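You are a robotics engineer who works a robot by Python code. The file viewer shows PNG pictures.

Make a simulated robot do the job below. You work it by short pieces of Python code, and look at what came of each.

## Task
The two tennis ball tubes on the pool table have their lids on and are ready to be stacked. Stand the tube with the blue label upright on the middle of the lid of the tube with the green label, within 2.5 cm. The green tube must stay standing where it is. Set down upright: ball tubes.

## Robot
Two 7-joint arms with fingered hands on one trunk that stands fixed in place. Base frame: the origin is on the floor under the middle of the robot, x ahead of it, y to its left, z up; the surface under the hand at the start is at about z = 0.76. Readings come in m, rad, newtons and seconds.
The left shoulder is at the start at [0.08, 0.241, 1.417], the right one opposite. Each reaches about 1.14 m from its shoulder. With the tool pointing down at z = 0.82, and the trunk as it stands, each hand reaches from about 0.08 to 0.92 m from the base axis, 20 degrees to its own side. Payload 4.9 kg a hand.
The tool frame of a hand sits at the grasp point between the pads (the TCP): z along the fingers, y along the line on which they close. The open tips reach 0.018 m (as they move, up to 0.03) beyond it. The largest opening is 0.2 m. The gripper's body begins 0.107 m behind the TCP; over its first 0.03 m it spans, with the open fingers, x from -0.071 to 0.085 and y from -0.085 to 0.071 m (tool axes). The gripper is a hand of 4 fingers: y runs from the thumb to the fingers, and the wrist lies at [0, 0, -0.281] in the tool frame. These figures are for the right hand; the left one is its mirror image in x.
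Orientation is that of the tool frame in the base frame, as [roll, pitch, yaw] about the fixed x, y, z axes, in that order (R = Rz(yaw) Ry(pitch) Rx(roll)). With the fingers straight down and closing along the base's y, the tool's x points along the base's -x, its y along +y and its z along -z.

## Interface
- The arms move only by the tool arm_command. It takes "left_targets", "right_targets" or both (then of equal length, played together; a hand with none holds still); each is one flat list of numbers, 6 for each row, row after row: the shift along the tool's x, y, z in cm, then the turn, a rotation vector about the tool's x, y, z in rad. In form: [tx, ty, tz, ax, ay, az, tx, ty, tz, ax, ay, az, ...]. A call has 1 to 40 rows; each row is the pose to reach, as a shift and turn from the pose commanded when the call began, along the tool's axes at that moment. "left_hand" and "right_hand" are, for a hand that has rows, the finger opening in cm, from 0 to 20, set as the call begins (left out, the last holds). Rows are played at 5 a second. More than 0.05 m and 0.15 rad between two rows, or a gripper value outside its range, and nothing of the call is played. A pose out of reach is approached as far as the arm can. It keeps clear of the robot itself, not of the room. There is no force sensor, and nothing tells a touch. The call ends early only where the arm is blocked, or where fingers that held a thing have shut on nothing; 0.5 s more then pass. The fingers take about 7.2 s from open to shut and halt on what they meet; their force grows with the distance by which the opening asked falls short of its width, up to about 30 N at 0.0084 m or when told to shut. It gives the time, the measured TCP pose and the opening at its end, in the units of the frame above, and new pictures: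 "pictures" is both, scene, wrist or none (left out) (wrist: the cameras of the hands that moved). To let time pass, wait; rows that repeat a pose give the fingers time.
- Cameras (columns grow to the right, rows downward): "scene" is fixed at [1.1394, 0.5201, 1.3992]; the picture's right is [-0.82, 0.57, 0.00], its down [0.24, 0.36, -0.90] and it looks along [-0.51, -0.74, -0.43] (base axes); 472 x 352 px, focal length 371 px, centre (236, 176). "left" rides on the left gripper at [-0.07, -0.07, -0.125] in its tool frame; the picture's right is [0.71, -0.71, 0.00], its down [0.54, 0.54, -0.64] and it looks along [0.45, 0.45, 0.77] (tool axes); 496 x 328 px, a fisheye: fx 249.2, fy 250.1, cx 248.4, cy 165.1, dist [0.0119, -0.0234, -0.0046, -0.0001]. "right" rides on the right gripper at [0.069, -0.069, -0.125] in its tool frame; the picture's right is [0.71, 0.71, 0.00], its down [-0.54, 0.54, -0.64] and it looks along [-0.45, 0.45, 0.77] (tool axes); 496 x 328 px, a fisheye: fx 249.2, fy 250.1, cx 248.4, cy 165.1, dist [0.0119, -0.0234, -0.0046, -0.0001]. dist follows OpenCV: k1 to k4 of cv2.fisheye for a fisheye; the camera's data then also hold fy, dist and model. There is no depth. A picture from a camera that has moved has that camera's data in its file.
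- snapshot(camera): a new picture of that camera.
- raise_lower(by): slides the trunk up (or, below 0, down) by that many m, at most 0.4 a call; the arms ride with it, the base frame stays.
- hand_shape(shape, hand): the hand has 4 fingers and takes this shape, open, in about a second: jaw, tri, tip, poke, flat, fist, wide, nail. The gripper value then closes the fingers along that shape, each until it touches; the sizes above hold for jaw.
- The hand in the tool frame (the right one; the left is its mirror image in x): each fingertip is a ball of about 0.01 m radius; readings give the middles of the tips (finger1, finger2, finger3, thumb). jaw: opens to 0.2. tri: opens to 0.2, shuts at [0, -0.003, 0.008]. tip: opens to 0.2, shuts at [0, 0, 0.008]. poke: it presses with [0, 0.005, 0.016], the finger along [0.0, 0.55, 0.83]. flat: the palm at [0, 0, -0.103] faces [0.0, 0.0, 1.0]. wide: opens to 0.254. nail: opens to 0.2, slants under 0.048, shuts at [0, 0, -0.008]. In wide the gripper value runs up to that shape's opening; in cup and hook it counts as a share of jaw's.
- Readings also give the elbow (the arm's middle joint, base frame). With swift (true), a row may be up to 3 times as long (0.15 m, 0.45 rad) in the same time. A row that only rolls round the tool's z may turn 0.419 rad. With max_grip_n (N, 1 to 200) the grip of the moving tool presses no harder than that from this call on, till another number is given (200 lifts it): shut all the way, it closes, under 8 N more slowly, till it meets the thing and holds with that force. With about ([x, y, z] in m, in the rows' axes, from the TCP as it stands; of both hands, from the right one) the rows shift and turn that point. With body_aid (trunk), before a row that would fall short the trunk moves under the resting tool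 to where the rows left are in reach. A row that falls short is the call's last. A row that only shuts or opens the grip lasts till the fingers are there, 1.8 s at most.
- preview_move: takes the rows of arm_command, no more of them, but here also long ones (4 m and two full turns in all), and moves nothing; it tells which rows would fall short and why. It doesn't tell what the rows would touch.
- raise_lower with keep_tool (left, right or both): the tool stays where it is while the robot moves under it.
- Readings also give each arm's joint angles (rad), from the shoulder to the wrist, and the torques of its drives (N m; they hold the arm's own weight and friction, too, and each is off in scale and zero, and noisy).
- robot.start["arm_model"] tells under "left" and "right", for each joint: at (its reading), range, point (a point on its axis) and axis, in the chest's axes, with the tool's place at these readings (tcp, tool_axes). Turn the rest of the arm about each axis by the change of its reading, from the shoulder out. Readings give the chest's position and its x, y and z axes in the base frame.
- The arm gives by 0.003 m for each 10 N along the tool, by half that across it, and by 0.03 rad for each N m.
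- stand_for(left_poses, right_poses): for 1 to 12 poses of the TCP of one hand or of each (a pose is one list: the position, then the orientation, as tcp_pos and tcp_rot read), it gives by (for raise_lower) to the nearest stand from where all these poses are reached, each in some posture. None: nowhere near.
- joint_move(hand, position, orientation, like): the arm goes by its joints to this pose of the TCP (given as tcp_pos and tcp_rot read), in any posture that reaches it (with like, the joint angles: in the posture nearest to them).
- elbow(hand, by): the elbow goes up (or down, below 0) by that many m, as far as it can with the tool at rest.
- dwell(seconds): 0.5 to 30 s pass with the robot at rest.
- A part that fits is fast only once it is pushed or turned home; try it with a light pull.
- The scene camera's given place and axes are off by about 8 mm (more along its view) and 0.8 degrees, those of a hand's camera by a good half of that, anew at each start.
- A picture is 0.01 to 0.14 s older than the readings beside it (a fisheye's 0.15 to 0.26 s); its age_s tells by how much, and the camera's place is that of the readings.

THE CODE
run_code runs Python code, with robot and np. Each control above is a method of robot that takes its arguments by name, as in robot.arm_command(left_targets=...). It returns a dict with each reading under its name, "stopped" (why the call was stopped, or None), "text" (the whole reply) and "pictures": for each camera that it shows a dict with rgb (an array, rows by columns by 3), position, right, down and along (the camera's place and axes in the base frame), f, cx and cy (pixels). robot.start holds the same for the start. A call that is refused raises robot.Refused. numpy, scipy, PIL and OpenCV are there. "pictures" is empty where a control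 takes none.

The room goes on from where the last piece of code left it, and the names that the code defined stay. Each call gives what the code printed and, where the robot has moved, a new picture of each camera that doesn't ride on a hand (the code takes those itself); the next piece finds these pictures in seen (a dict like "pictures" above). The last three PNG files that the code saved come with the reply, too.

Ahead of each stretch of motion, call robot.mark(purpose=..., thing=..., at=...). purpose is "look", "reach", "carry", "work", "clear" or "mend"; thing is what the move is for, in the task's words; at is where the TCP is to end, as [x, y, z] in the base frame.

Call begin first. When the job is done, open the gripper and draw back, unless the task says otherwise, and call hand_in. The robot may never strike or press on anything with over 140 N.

Request:
begin()

```text
The code runs in /workdir/runs/start0.
time_s: 0.0
left_tcp_pos: [0.7514, 0.1726, 1.3015]
left_tcp_rot: [-3.141, -0.001, 3.139]
left_grip_width: 0.2
left_shape: jaw
left_fingertips: [[-0.1103, -0.0002, 0.0079], [-0.0001, 0.1105, 0.0085], [0.1102, 0.0, 0.0071], [0.0, -0.11, 0.0084]]
left_joint angles: [-0.752, 1.517, 1.119, 1.497, -1.471, -2.014, 0.86]
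left_joint torques: [-3.66, 37.51, -15.96, 3.29, 0.23, 0.22, 0.14]
left_elbow: [0.4332, -0.0372, 1.4096]
right_tcp_pos: [0.6926, -0.3982, 1.3034]
right_tcp_rot: [3.141, 0.0, -3.142]
right_grip_width: 0.2002
right_shape: jaw
right_fingertips: [[0.109, -0.0003, 0.0073], [-0.0003, 0.1087, 0.0079], [-0.1084, -0.0002, 0.0078], [0.0001, -0.1095, 0.0083]]
right_joint angles: [0.969, 1.518, -1.127, 1.642, 1.543, -2.014, -0.916]
right_joint torques: [-2.54, 32.69, 15.75, -0.57, 0.09, 0.29, 0.21]
right_elbow: [0.3646, -0.5889, 1.4083]
trunk travel left (down, up): [-0.435, 0.405]
chest position: [0.0079, -0.0038, 1.4172]
chest axes: [[1.0, -0.0002, -0.0052], [0.0002, 1.0, 0.0024], [0.0052, -0.0024, 1.0]]
at 0 s; pictures: scene
```

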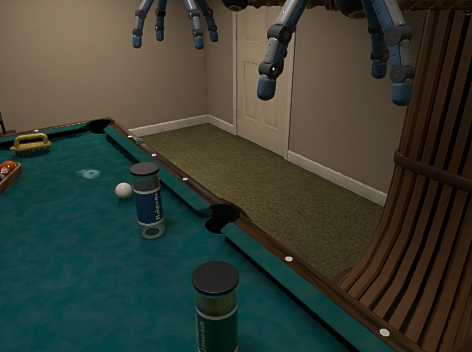

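```python
from PIL import Image
import cv2, json
print(robot.start.keys())
P={}
for c in ['scene','left','right']:
    r=robot.snapshot(camera=c)
    p=r['pictures'][c]; P[c]=p
    print(c,{k:v for k,v in p.items() if k!='rgb'})
    Image.fromarray(p['rgb']).resize((p['rgb'].shape[1]*3,p['rgb'].shape[0]*3),Image.LANCZOS).save(c+'0.png')
print(robot.start['arm_model'])
```

```text
dict_keys(['stopped', 'text', 'time_s', 'left_tcp_pos', 'left_tcp_rot', 'left_grip_width', 'left_shape', 'left_fingertips', 'left_joint angles', 'left_joint torques', 'left_elbow', 'right_tcp_pos', 'right_tcp_rot', 'right_grip_width', 'right_shape', 'right_fingertips', 'right_joint angles', 'right_joint torques', 'right_elbow', 'trunk travel left (down, up)', 'chest position', 'chest axes', 'pictures', 'arm_model'])
scene {'position': array([1.1394, 0.5201, 1.3992]), 'right': array([-0.8246,  0.5657,  0.    ]), 'down': array([ 0.2449,  0.3571, -0.9014]), 'along': array([-0.5099, -0.7433, -0.433 ]), 'f': 371.1, 'cx': 236.0, 'cy': 176.0, 'age_s': 0.082}
left {'position': array([0.8208, 0.1006, 1.4259]), 'right': array([-0.7081, -0.7061,  0.001 ]), 'down': array([-0.5394,  0.5418,  0.6446]), 'along': array([-0.4557,  0.4559, -0.7645]), 'f': 249.2, 'cx': 248.4, 'cy': 165.1, 'fy': 250.1, 'dist': array([ 0.0119, -0.0234, -0.0046, -0.0001]), 'model': 'fisheye', 'age_s': 0.199}
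right {'position': array([ 0.624 , -0.4683,  1.4281]), 'right': array([-7.079e-01,  7.063e-01,  3.000e-04]), 'down': array([0.5412, 0.5423, 0.6426]), 'along': array([ 0.4537,  0.4551, -0.7663]), 'f': 249.2, 'cx': 248.4, 'cy': 165.1, 'fy': 250.1, 'dist': array([ 0.0119, -0.0234, -0.0046, -0.0001]), 'model': 'fisheye', 'age_s': 0.243}
{'left': {'at': [-0.75294, 1.51669, 1.11876, 1.49749, -1.47131, -2.01463, 0.86132], 'range': [[-1.8675, 1.8675], [-1.15192, 2.16421], [-2.56563, 2.56563], [0.03491, 2.56563], [-2.86234, 2.86234], [-2.00713, 2.00713], [-3.00197, 3.00197]], 'point': [[0.0721, 0.2445, 0.1103], [0.0726, 0.2443, 0.0], [0.1704, 0.1527, -0.0066], [0.4247, -0.0345, -0.0037], [0.5429, 0.0132, 0.0502], [0.7343, 0.1787, 0.1718], [0.7349, 0.1784, 0.1018]], 'axis': [[-0.0052, 0.0024, 1.0], [-0.6837, -0.7297, -0.0018], [-0.7289, 0.6828, 0.0487], [-0.2678, -0.3499, 0.8977], [-0.6817, -0.5896, -0.4332], [0.6509, -0.7591, 0.0088], [-0.009, 0.004, 1.0]], 'slides': [False, False, False, False, False, False, False], 'tcp': [0.7368, 0.1776, -0.1089], 'tool_axes': [[-1.0, 0.0007, -0.009], [0.0007, 1.0, -0.004], [0.009, -0.004, -1.0]]}, 'right': {'at': [0.96901, 1.51826, -1.12818, 1.64235, 1.54217, -2.01411, -0.91647], 'range': [[-1.8675, 1.8675], [-1.15192, 2.16421], [-2.56563, 2.56563], [0.03491, 2.56563], [-2.86234, 2.86234], [-2.00713, 2.00713], [-3.00197, 3.00197]], 'point': [[0.072, -0.2373, 0.1114], [0.0726, -0.2376, 0.0011], [0.1485, -0.3481, -0.0053], [0.3568, -0.5853, -0.0024], [0.4766, -0.545, 0.0541], [0.6768, -0.3901, 0.1755], [0.6774, -0.3904, 0.1055]], 'axis': [[0.0052, -0.0024, -1.0], [-0.8243, -0.5662, -0.003], [0.5656, -0.8233, -0.0477], [-0.3308, -0.2795, 0.9013], [0.713, 0.5517, 0.4328], [0.6085, -0.7935, 0.0089], [0.0088, -0.0045, -1.0]], 'slides': [False, False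, False, False, False, False, False], 'tcp': [0.6792, -0.3914, -0.1052], 'tool_axes': [[-1.0, 0.0, -0.0088], [0.0001, 1.0, -0.0045], [0.0088, -0.0045, -1.0]]}}
at 0 s; pictures: scene0.png, left0.png, right0.png
```

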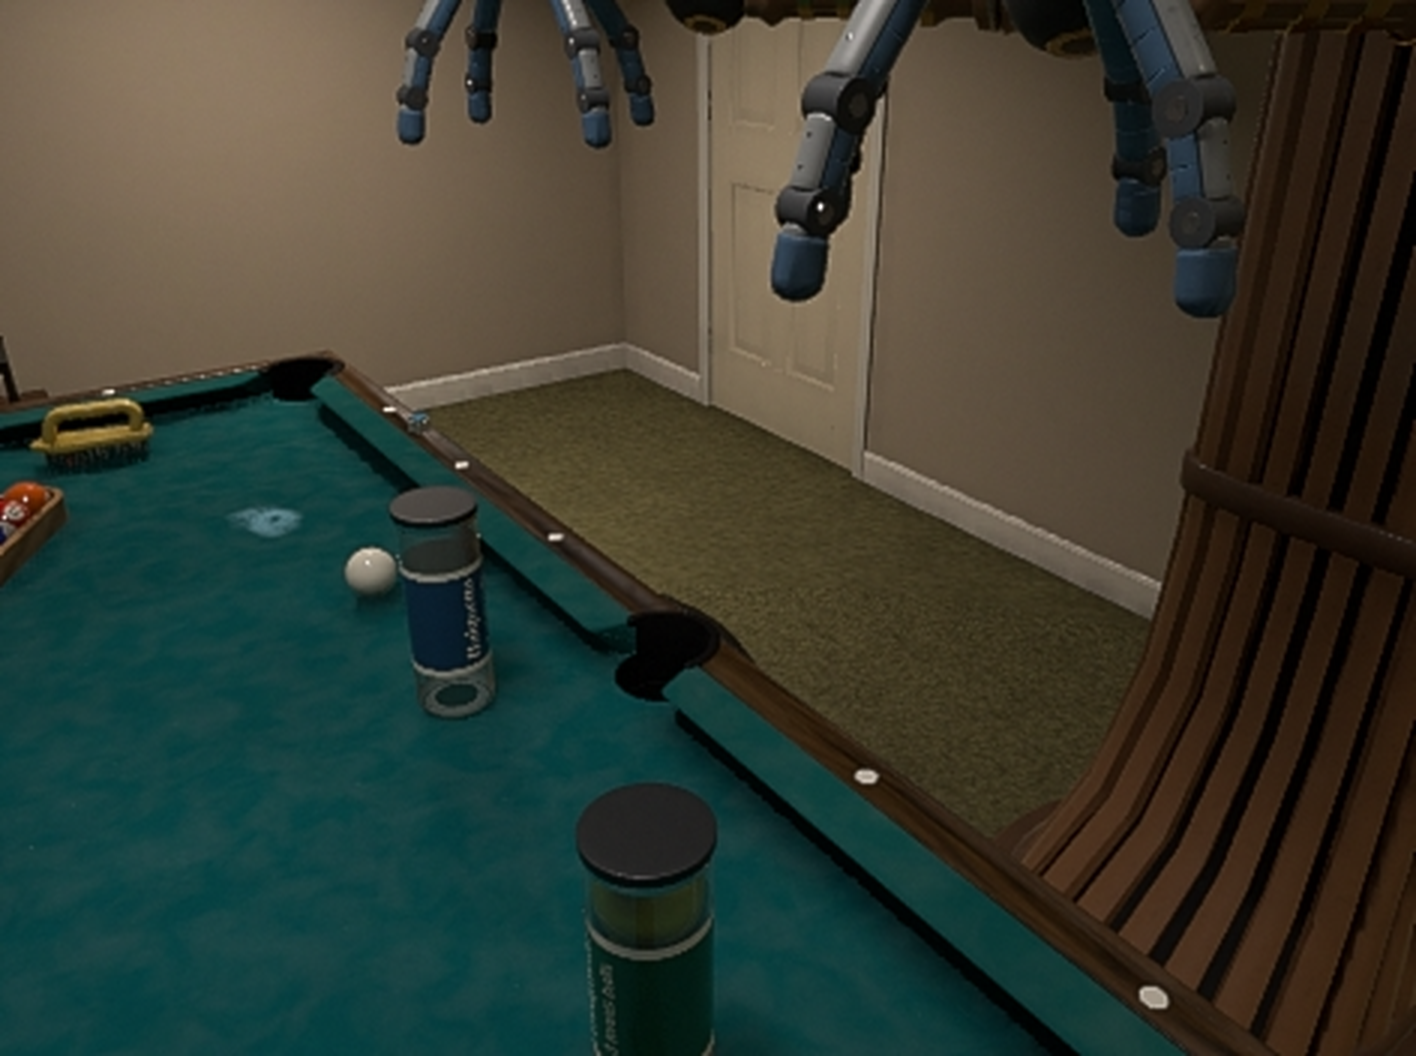

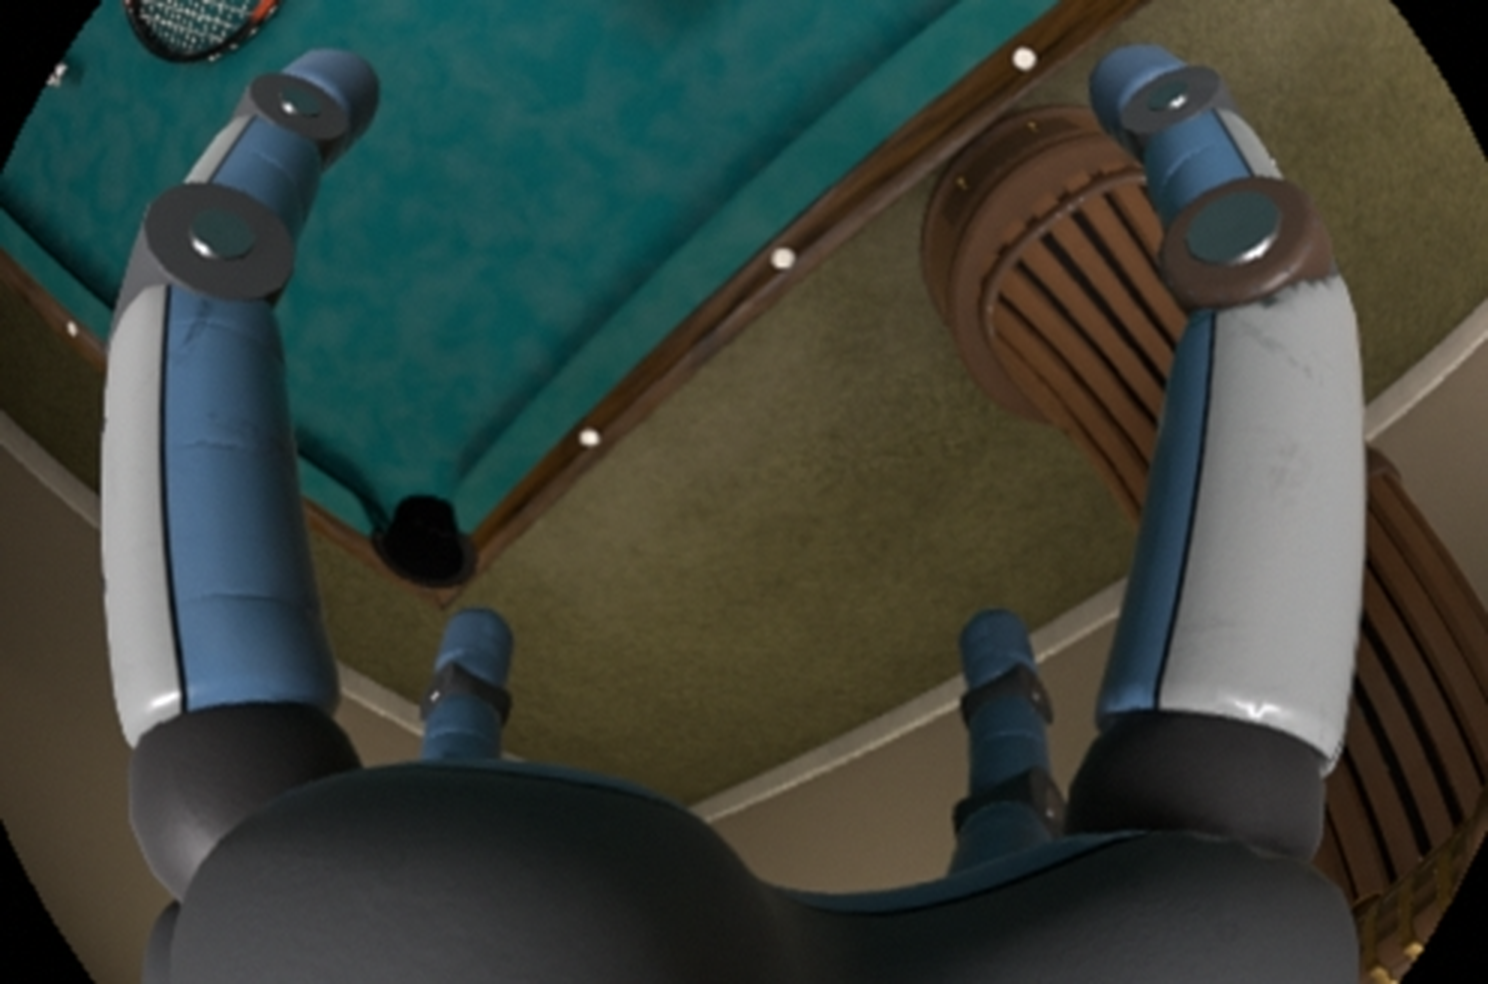

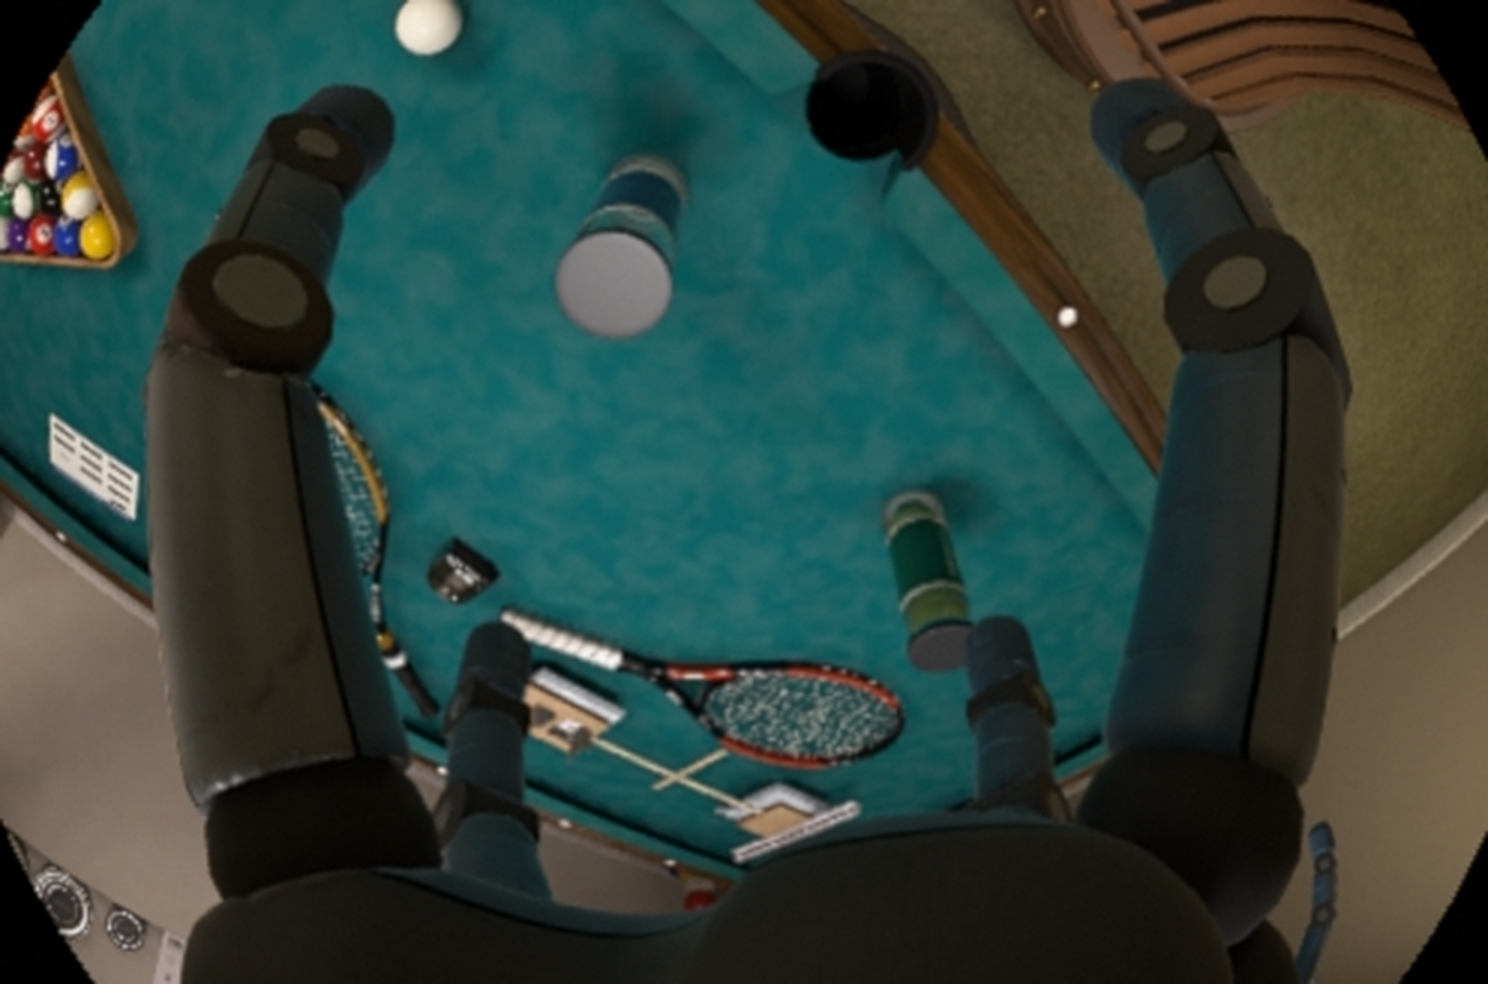

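```python
from scipy.spatial.transform import Rotation as Rot
def avg(c,n=6):
    ps=[robot.snapshot(camera=c)['pictures'][c] for i in range(n)]
    p=dict(ps[-1]); p['rgb']=np.mean([q['rgb'].astype(float) for q in ps],0).round().astype(np.uint8); return p
def ray(p,u,v):
    if p.get('model')=='fisheye':
        K=np.array([[p['f'],0,p['cx']],[0,p['fy'],p['cy']],[0,0,1]])
        x,y=cv2.fisheye.undistortPoints(np.array([[[u,v]]],float),K,np.array(p['dist']))[0,0]
    else: x,y=(u-p['cx'])/p['f'],(v-p['cy'])/p['f']
    d=x*np.array(p['right'])+y*np.array(p['down'])+np.array(p['along']); return d/np.linalg.norm(d)
def proj(p,X):
    X=np.atleast_2d(X)-p['position']; c=np.stack([X@p['right'],X@p['down'],X@p['along']],1)
    if p.get('model')=='fisheye':
        r=np.hypot(c[:,0],c[:,1]); th=np.arctan2(r,c[:,2]); k=p['dist']
        td=th*(1+k[0]*th**2+k[1]*th**4+k[2]*th**6+k[3]*th**8)
        return np.stack([p['cx']+p['f']*td*c[:,0]/r,p['cy']+p['fy']*td*c[:,1]/r],1)
    return np.stack([p['cx']+p['f']*c[:,0]/c[:,2],p['cy']+p['f']*c[:,1]/c[:,2]],1)
def atz(p,u,v,z):
    d=ray(p,u,v); return p['position']+d*(z-p['position'][2])/d[2]
def tri(obs):
    A=np.zeros((3,3));b=np.zeros(3)
    for p,u,v in obs:
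        d=ray(p,u,v);M=np.eye(3)-np.outer(d,d);A+=M;b+=M@p['position']
    X=np.linalg.solve(A,b)
    return X,[np.linalg.norm(np.cross(X-p['position'],ray(p,u,v))) for p,u,v in obs]
def crop(p,x0,y0,x1,y1,s,name,g=1.0):
    a=(255*(p['rgb'][y0:y1,x0:x1]/255.)**g).astype(np.uint8)
    Image.fromarray(a).resize(((x1-x0)*s,(y1-y0)*s),Image.BICUBIC).save(name)
S=avg('scene');R0=avg('right')
f=lambda a:(a+.5)/3-.5
print('blue lid',tri([(S,f(433),f(505)),(R0,f(614),f(285))]))
print('blue base',tri([(S,f(456),f(694)),(R0,f(648),f(192))]))
print('green lid',tri([(S,f(646),f(830)),(R0,f(945),f(648))]))
print('ball',tri([(S,f(371),f(571)),(R0,f(428),f(25))]))
print('dot',tri([(S,f(866),f(776)),(R0,f(1067),f(316)),(P['left'],f(1023),f(58))]))
print('dot',tri([(S,f(866),f(776)),(R0,f(1067),f(316))]))
print('dot2',tri([(S,f(1153),f(997)),(P['left'],f(1023),f(58))]))
crop(S,110,150,190,250,10,'a.png',.7);crop(S,175,250,260,352,10,'b.png',.7);crop(R0,165,35,350,235,6,'c.png',.8)
```

```text
blue lid (array([ 0.82358799, -0.38901343,  0.97792907]), [np.float64(0.0011709883287430464), np.float64(0.001170988328742906)])
blue base (array([ 0.82327564, -0.39026764,  0.77038808]), [np.float64(0.0019944290283422056), np.float64(0.001994429028342443)])
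green lid (array([0.89081229, 0.08794022, 0.96987076]), [np.float64(0.003625699635568791), np.float64(0.0036256996355689347)])
ball (array([ 0.82075522, -0.6383591 ,  0.80103058]), [np.float64(0.0031753090761775654), np.float64(0.0031753090761773755)])
dot (array([ 0.61084968, -0.02739709,  0.79903406]), [np.float64(0.010131285146475131), np.float64(0.006566562126684095), np.float64(0.009100311302382804)])
dot (array([ 0.60657314, -0.03261905,  0.80146462]), [np.float64(0.006381264540302124), np.float64(0.006381264540302291)])
dot2 (array([0.52819895, 0.07224811, 0.67375982]), [np.float64(0.12778090375518955), np.float64(0.12778090375518958)])
at 0 s; pictures: a.png, b.png, c.png
```

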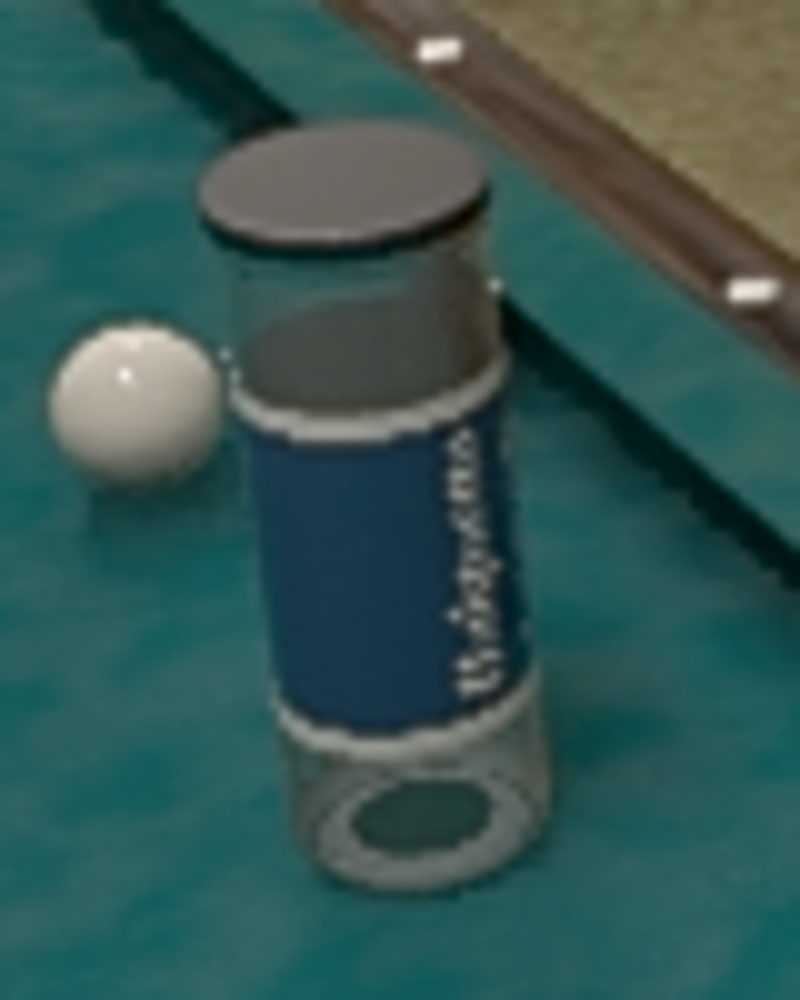

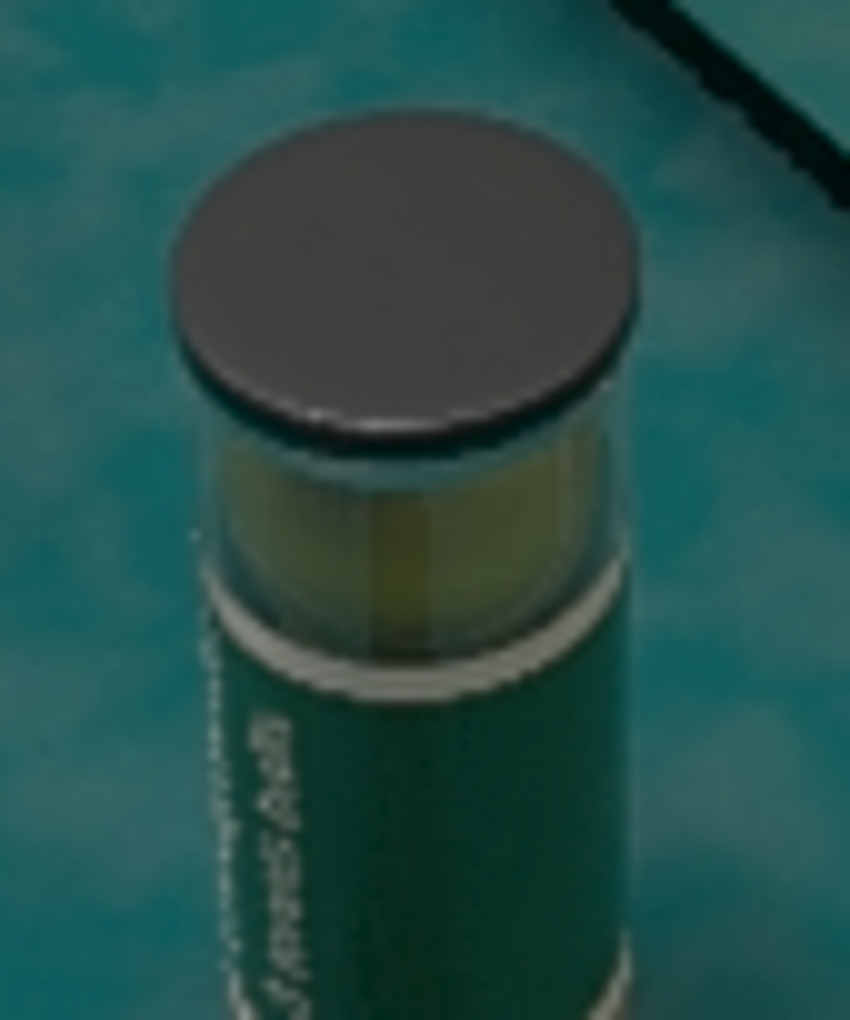

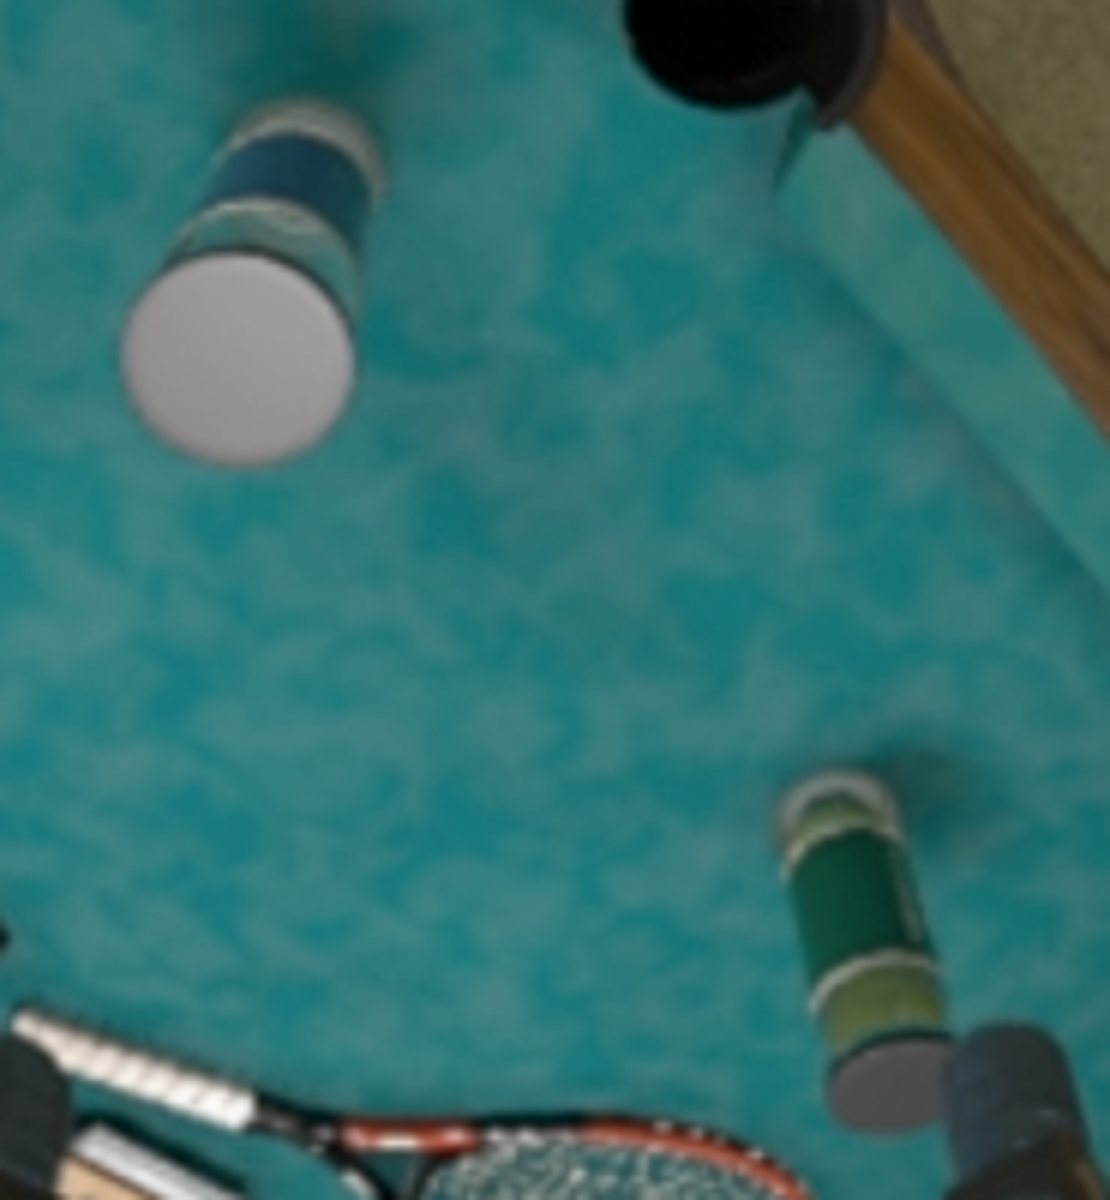

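```python
def atplane(p,u,v,ax,val):
    d=ray(p,u,v); return p['position']+d*(val-p['position'][ax])/d[ax]
L0=np.array(robot.start['left_tcp_pos']);Rt0=np.array(robot.start['right_tcp_pos'])
for u,v in [(798,272),(812,205),(838,97),(890,0)]: print('L+x',(atplane(S,f(u),f(v),1,L0[1])-L0).round(4))
for u,v in [(410,130),(412,98),(422,42),(443,0)]: print('R+x',(atplane(S,f(u),f(v),1,Rt0[1])-Rt0).round(4))
# finger -x(base) seen from right camera
for u,v in [(1140,128),(1168,160),(1243,310),(1190,820)]: print('Rcam',(atplane(R0,f(u),f(v),1,Rt0[1])-Rt0).round(4))
print('blue lid dia',np.linalg.norm(atz(R0,165+122/6,35+358/6,.975)-atz(R0,165+357/6,35+358/6,.975)))
print('green lid dia',np.linalg.norm(atz(S,175+17,250+27.5,.972)-atz(S,175+64,250+26,.972)))
for u,v in [(905,165),(940,100),(1100,325),(1040,340),(960,290)]: print('rail',atz(R0,f(u),f(v),.80).round(3))
Rdown=np.diag([-1.,1,-1])
def pose(p,R): return list(map(float,p))+list(map(float,Rot.from_matrix(R).as_euler('xyz')))
az=np.arctan2(.088+.241,.891-.08)
for t in [0,3,5,7,10,15]:
    R=Rot.from_euler('z',az).as_matrix()@Rot.from_euler('y',-np.radians(t)).as_matrix()@Rdown
    print(t,robot.stand_for(right_poses=[pose([.891,.088,1.16],R)])['text'])
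```

```text
L+x [ 0.1065 -0.     -0.0024]
L+x [ 0.1006 -0.      0.0231]
L+x [ 0.0898 -0.      0.0623]
L+x [ 0.0662 -0.      0.0957]
R+x [ 0.1092  0.     -0.0029]
R+x [0.1046 0.     0.0211]
R+x [0.0915 0.     0.0618]
R+x [0.0707 0.     0.0917]
Rcam [-0.1076  0.     -0.0134]
Rcam [-0.1044  0.      0.0032]
Rcam [-0.0913  0.      0.0465]
Rcam [-0.0561  0.      0.1011]
blue lid dia 0.07890521656792873
green lid dia 0.07973498888862057
rail [ 0.642 -0.259  0.8  ]
rail [ 0.582 -0.284  0.8  ]
rail [ 0.589 -0.003  0.8  ]
rail [ 0.648 -0.032  0.8  ]
rail [ 0.679 -0.131  0.8  ]
0 by: None
3 by: None
5 by: None
7 by: None
10 by: None
15 by: 0.1
at 0 s; pictures: scene
```

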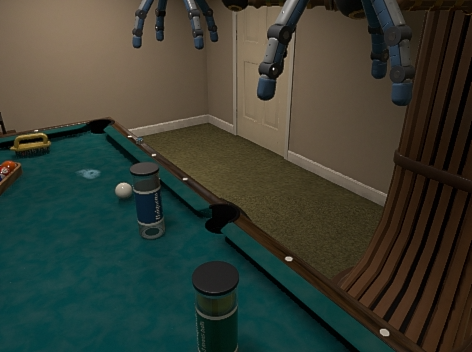

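```python
from scipy.spatial.transform import Slerp
def side(yaw,pitch):
    y,p=np.radians([yaw,pitch])
    z=np.array([np.cos(y)*np.cos(p),np.sin(y)*np.cos(p),-np.sin(p)])
    c=np.array([np.sin(y),-np.cos(y),0])   # camera side = (x-y)/sqrt2
    e=np.cross(z,c)                        # (x+y)/sqrt2
    return np.stack([(c+e)/2**.5,(e-c)/2**.5,z],1)
def cur(r): return np.array(r['right_tcp_pos']),Rot.from_euler('xyz',r['right_tcp_rot']).as_matrix()
def rows(p0,R0_,poses):
    out=[]
    for p,R in poses: out+=list(100*R0_.T@(np.array(p)-p0))+list(Rot.from_matrix(R0_.T@R).as_rotvec())
    return [float(x) for x in out]
def ease(t): return t*t*(3-2*t)
def bez(ps,s):
    ps=[np.array(p,float) for p in ps]
    while len(ps)>1: ps=[a+(b-a)*s for a,b in zip(ps,ps[1:])]
    return ps[0]
def path(ps,Ra,Rb,n):
    sl=Slerp([0,1],Rot.from_matrix([Ra,Rb]))
    return [(bez(ps,ease(i/n)),sl(ease(i/n)).as_matrix()) for i in range(1,n+1)]
B=np.array([.823,-.389,.893]);G=np.array([.891,.088,.972])
Rg=side(20,12);Rp=side(45,12)
p0,Rs=cur(robot.start)
pre=B-.115*Rg[:,2]
print(pre,np.linalg.norm(Rot.from_matrix(Rs.T@Rg).as_rotvec()))
app=path([p0,[.68,-.42,1.12],pre-.05*Rg[:,2]+[0,0,.03],pre],Rs,Rg,19)
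fing=[np.array([r*a,r*b,z]) for a,b in [(1,0),(0,1),(-1,0),(0,-1)] for r,z in [(.11,.008),(.105,-.017),(.092,-.057),(.06,-.115),(.075,-.14)]]
for p,R in app:
    X=np.array([p+R@q for q in fing]); dr=np.maximum(np.hypot(X[:,0]-B[0],X[:,1]-B[1])-.04,0); dz=np.maximum(X[:,2]-.978,0)
    print(p.round(3),round(np.hypot(dr,dz).min()-.012,3),round(X[:,2].min(),3))
full=app+[(B,Rg),(B+[0,0,.24],Rg),([G[0],G[1],1.135],Rp),([G[0],G[1],1.10],Rp),(np.array([G[0],G[1],1.10])-.16*Rp[:,2],Rp)]
r=robot.preview_move(right_targets=rows(p0,Rs,full));print(r['text'])
```

```text
[ 0.71729682 -0.42747281  0.91690984] 1.7123992323725845
[ 0.692 -0.399  1.299] 0.302 1.29
[ 0.691 -0.4    1.286] 0.293 1.274
[ 0.69  -0.403  1.267] 0.279 1.249
[ 0.689 -0.406  1.241] 0.261 1.216
[ 0.687 -0.409  1.211] 0.239 1.178
[ 0.685 -0.413  1.178] 0.215 1.136
[ 0.684 -0.418  1.143] 0.188 1.092
[ 0.683 -0.422  1.108] 0.163 1.049
[ 0.683 -0.426  1.073] 0.138 1.006
[ 0.684 -0.429  1.041] 0.115 0.968
[ 0.686 -0.431  1.011] 0.095 0.934
[ 0.689 -0.433  0.986] 0.08 0.905
[ 0.693 -0.433  0.965] 0.071 0.882
[ 0.698 -0.433  0.948] 0.066 0.865
[ 0.704 -0.432  0.935] 0.064 0.854
[ 0.709 -0.43   0.927] 0.065 0.846
[ 0.713 -0.429  0.921] 0.066 0.842
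[ 0.716 -0.428  0.918] 0.067 0.84
[ 0.717 -0.427  0.917] 0.067 0.839
every row is in reach
right fingertips at the last pose, as now bent (base frame): [[0.828, -0.081, 1.056], [0.718, 0.028, 1.056], [0.741, 0.051, 1.207], [0.851, -0.059, 1.208]]
at 0 s; pictures: scene
```

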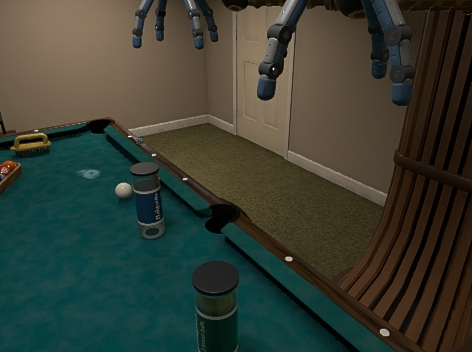

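```python
robot.mark(purpose='reach',thing='tube with the blue label',at=B.tolist())
r=robot.arm_command(right_targets=rows(p0,Rs,app));print(r['text'])
R1=avg('right');S1=avg('scene')
def overlay(p,circs,name,box=None,s=3,g=.8):
    h,w=p['rgb'].shape[:2];x0,y0,x1,y1=box or (0,0,w,h)
    a=(255*(p['rgb'][y0:y1,x0:x1]/255.)**g).astype(np.uint8)
    a=np.array(Image.fromarray(a).resize(((x1-x0)*s,(y1-y0)*s),Image.BICUBIC))
    t=np.linspace(0,2*np.pi,40)
    for c,rad in circs:
        X=np.array(c)+rad*np.stack([np.cos(t),np.sin(t),0*t],1)
        for u,v in proj(p,X): cv2.circle(a,(int((u-x0+.5)*s),int((v-y0+.5)*s)),1,(255,0,0),-1)
    Image.fromarray(a).save(name)
cs=[([.823,-.389,.976],.0395),([.823,-.389,.767],.037),(G,.0395),([G[0],G[1],.765],.037)]
overlay(R1,cs,'a.png');overlay(S1,cs,'b.png')
```

```text
time_s: 4.8
left_tcp_pos: [0.7515, 0.1729, 1.3015]
left_tcp_rot: [3.14, -0.001, 3.141]
left_grip_width: 0.2
left_shape: jaw
left_fingertips: [[-0.1103, -0.0002, 0.0079], [-0.0001, 0.1105, 0.0085], [0.1102, 0.0, 0.0071], [0.0, -0.11, 0.0084]]
left_joint angles: [-0.749, 1.515, 1.119, 1.491, -1.468, -2.016, 0.866]
left_joint torques: [-4.1, 38.01, -15.24, 2.41, 0.18, 0.12, 0.16]
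left_elbow: [0.4341, -0.036, 1.409]
right_tcp_pos: [0.7162, -0.4278, 0.9174]
right_tcp_rot: [-1.868, 0.764, -1.429]
right_grip_width: 0.2002
right_shape: jaw
right_fingertips: [[0.1099, -0.0001, 0.0076], [-0.0003, 0.1087, 0.0079], [-0.1084, -0.0002, 0.0078], [0.0001, -0.1095, 0.0083]]
right_joint angles: [1.686, 0.934, -2.058, 1.67, 0.223, 0.133, -1.758]
right_joint torques: [-2.77, 19.97, 14.12, 6.77, 0.19, 2.01, 0.11]
right_elbow: [0.0746, -0.5905, 1.1359]
right joints allow a turn about the tool's z of: [5.585, -2.443]
trunk travel left (down, up): [-0.435, 0.405]
chest position: [0.005, -0.0031, 1.4176]
chest axes: [[1.0, 0.0, -0.004], [0.0, 1.0, 0.0026], [0.004, -0.0026, 1.0]]
at 5 s; pictures: scene, a.png, b.png
```

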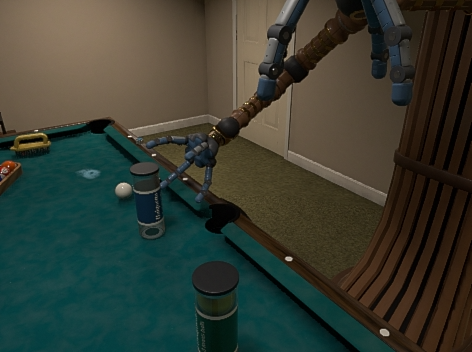

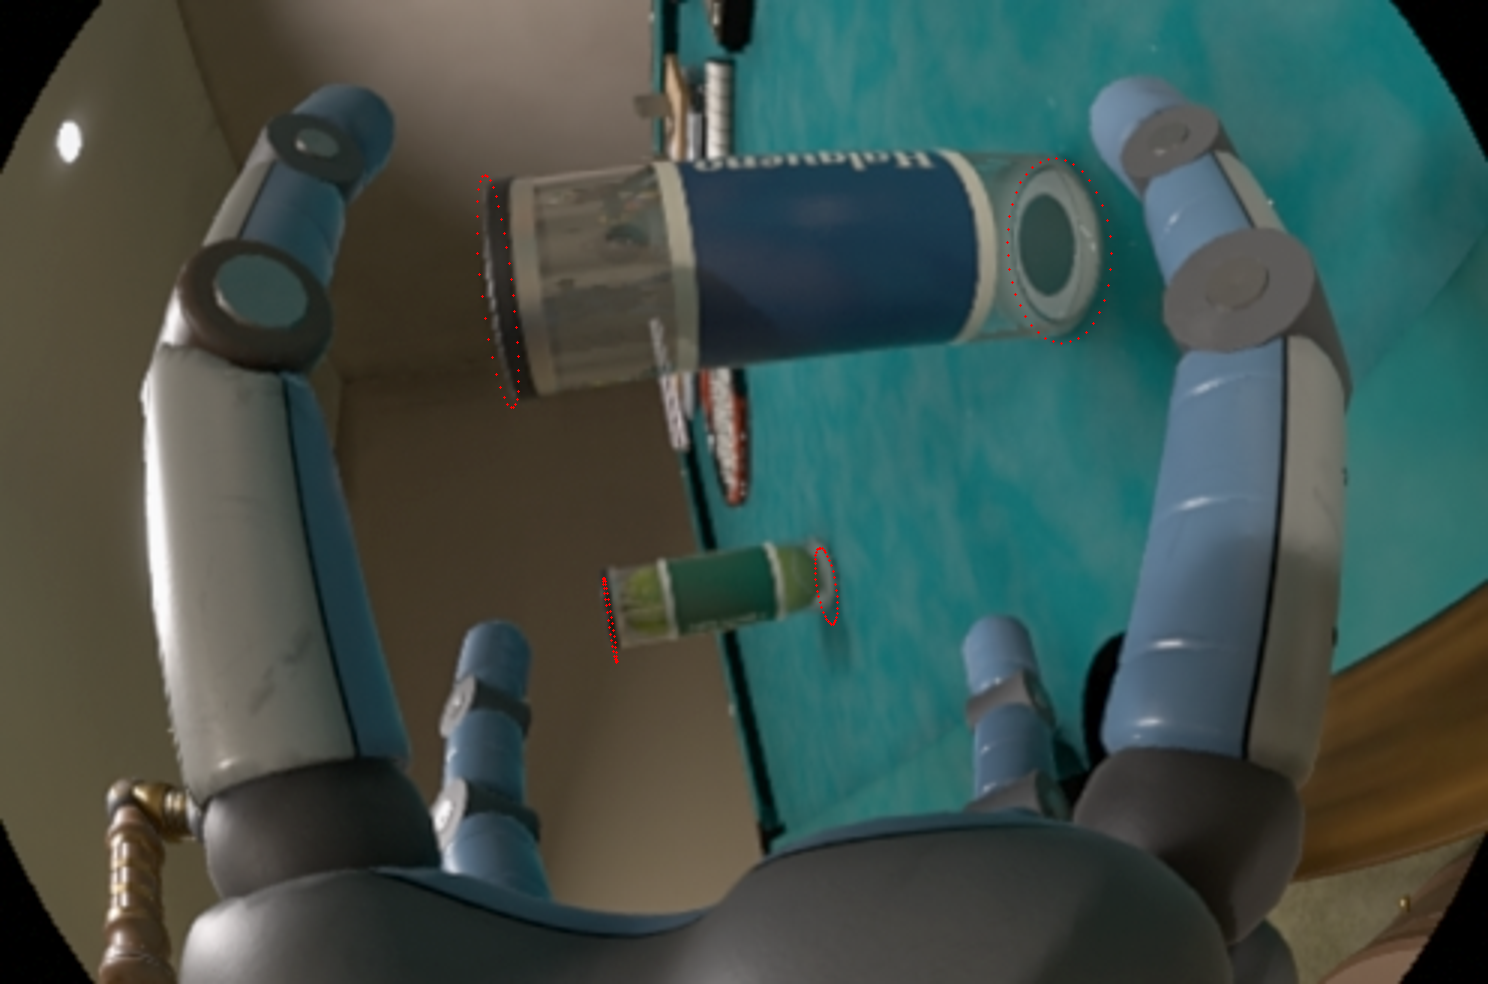

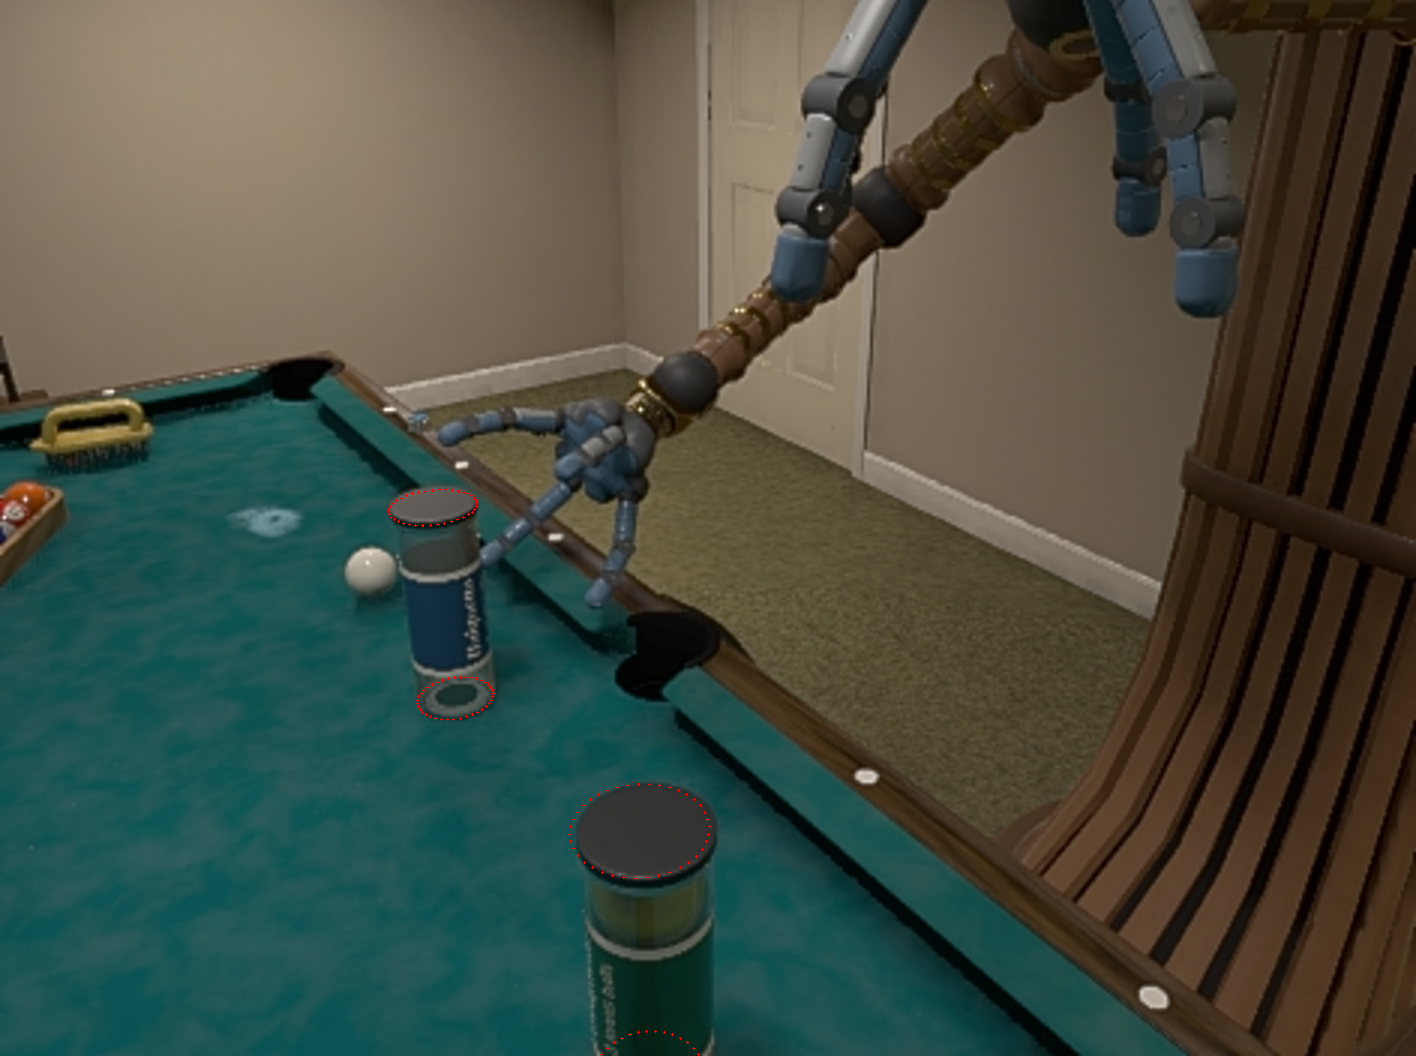

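```python
r1=r
crop(R1,150,35,385,145,6,'a.png',.8);crop(R1,190,170,290,225,14,'b.png',.8);crop(S1,135,125,225,210,12,'c.png',.7)
```

```text
at 5 s; pictures: a.png, b.png, c.png
```

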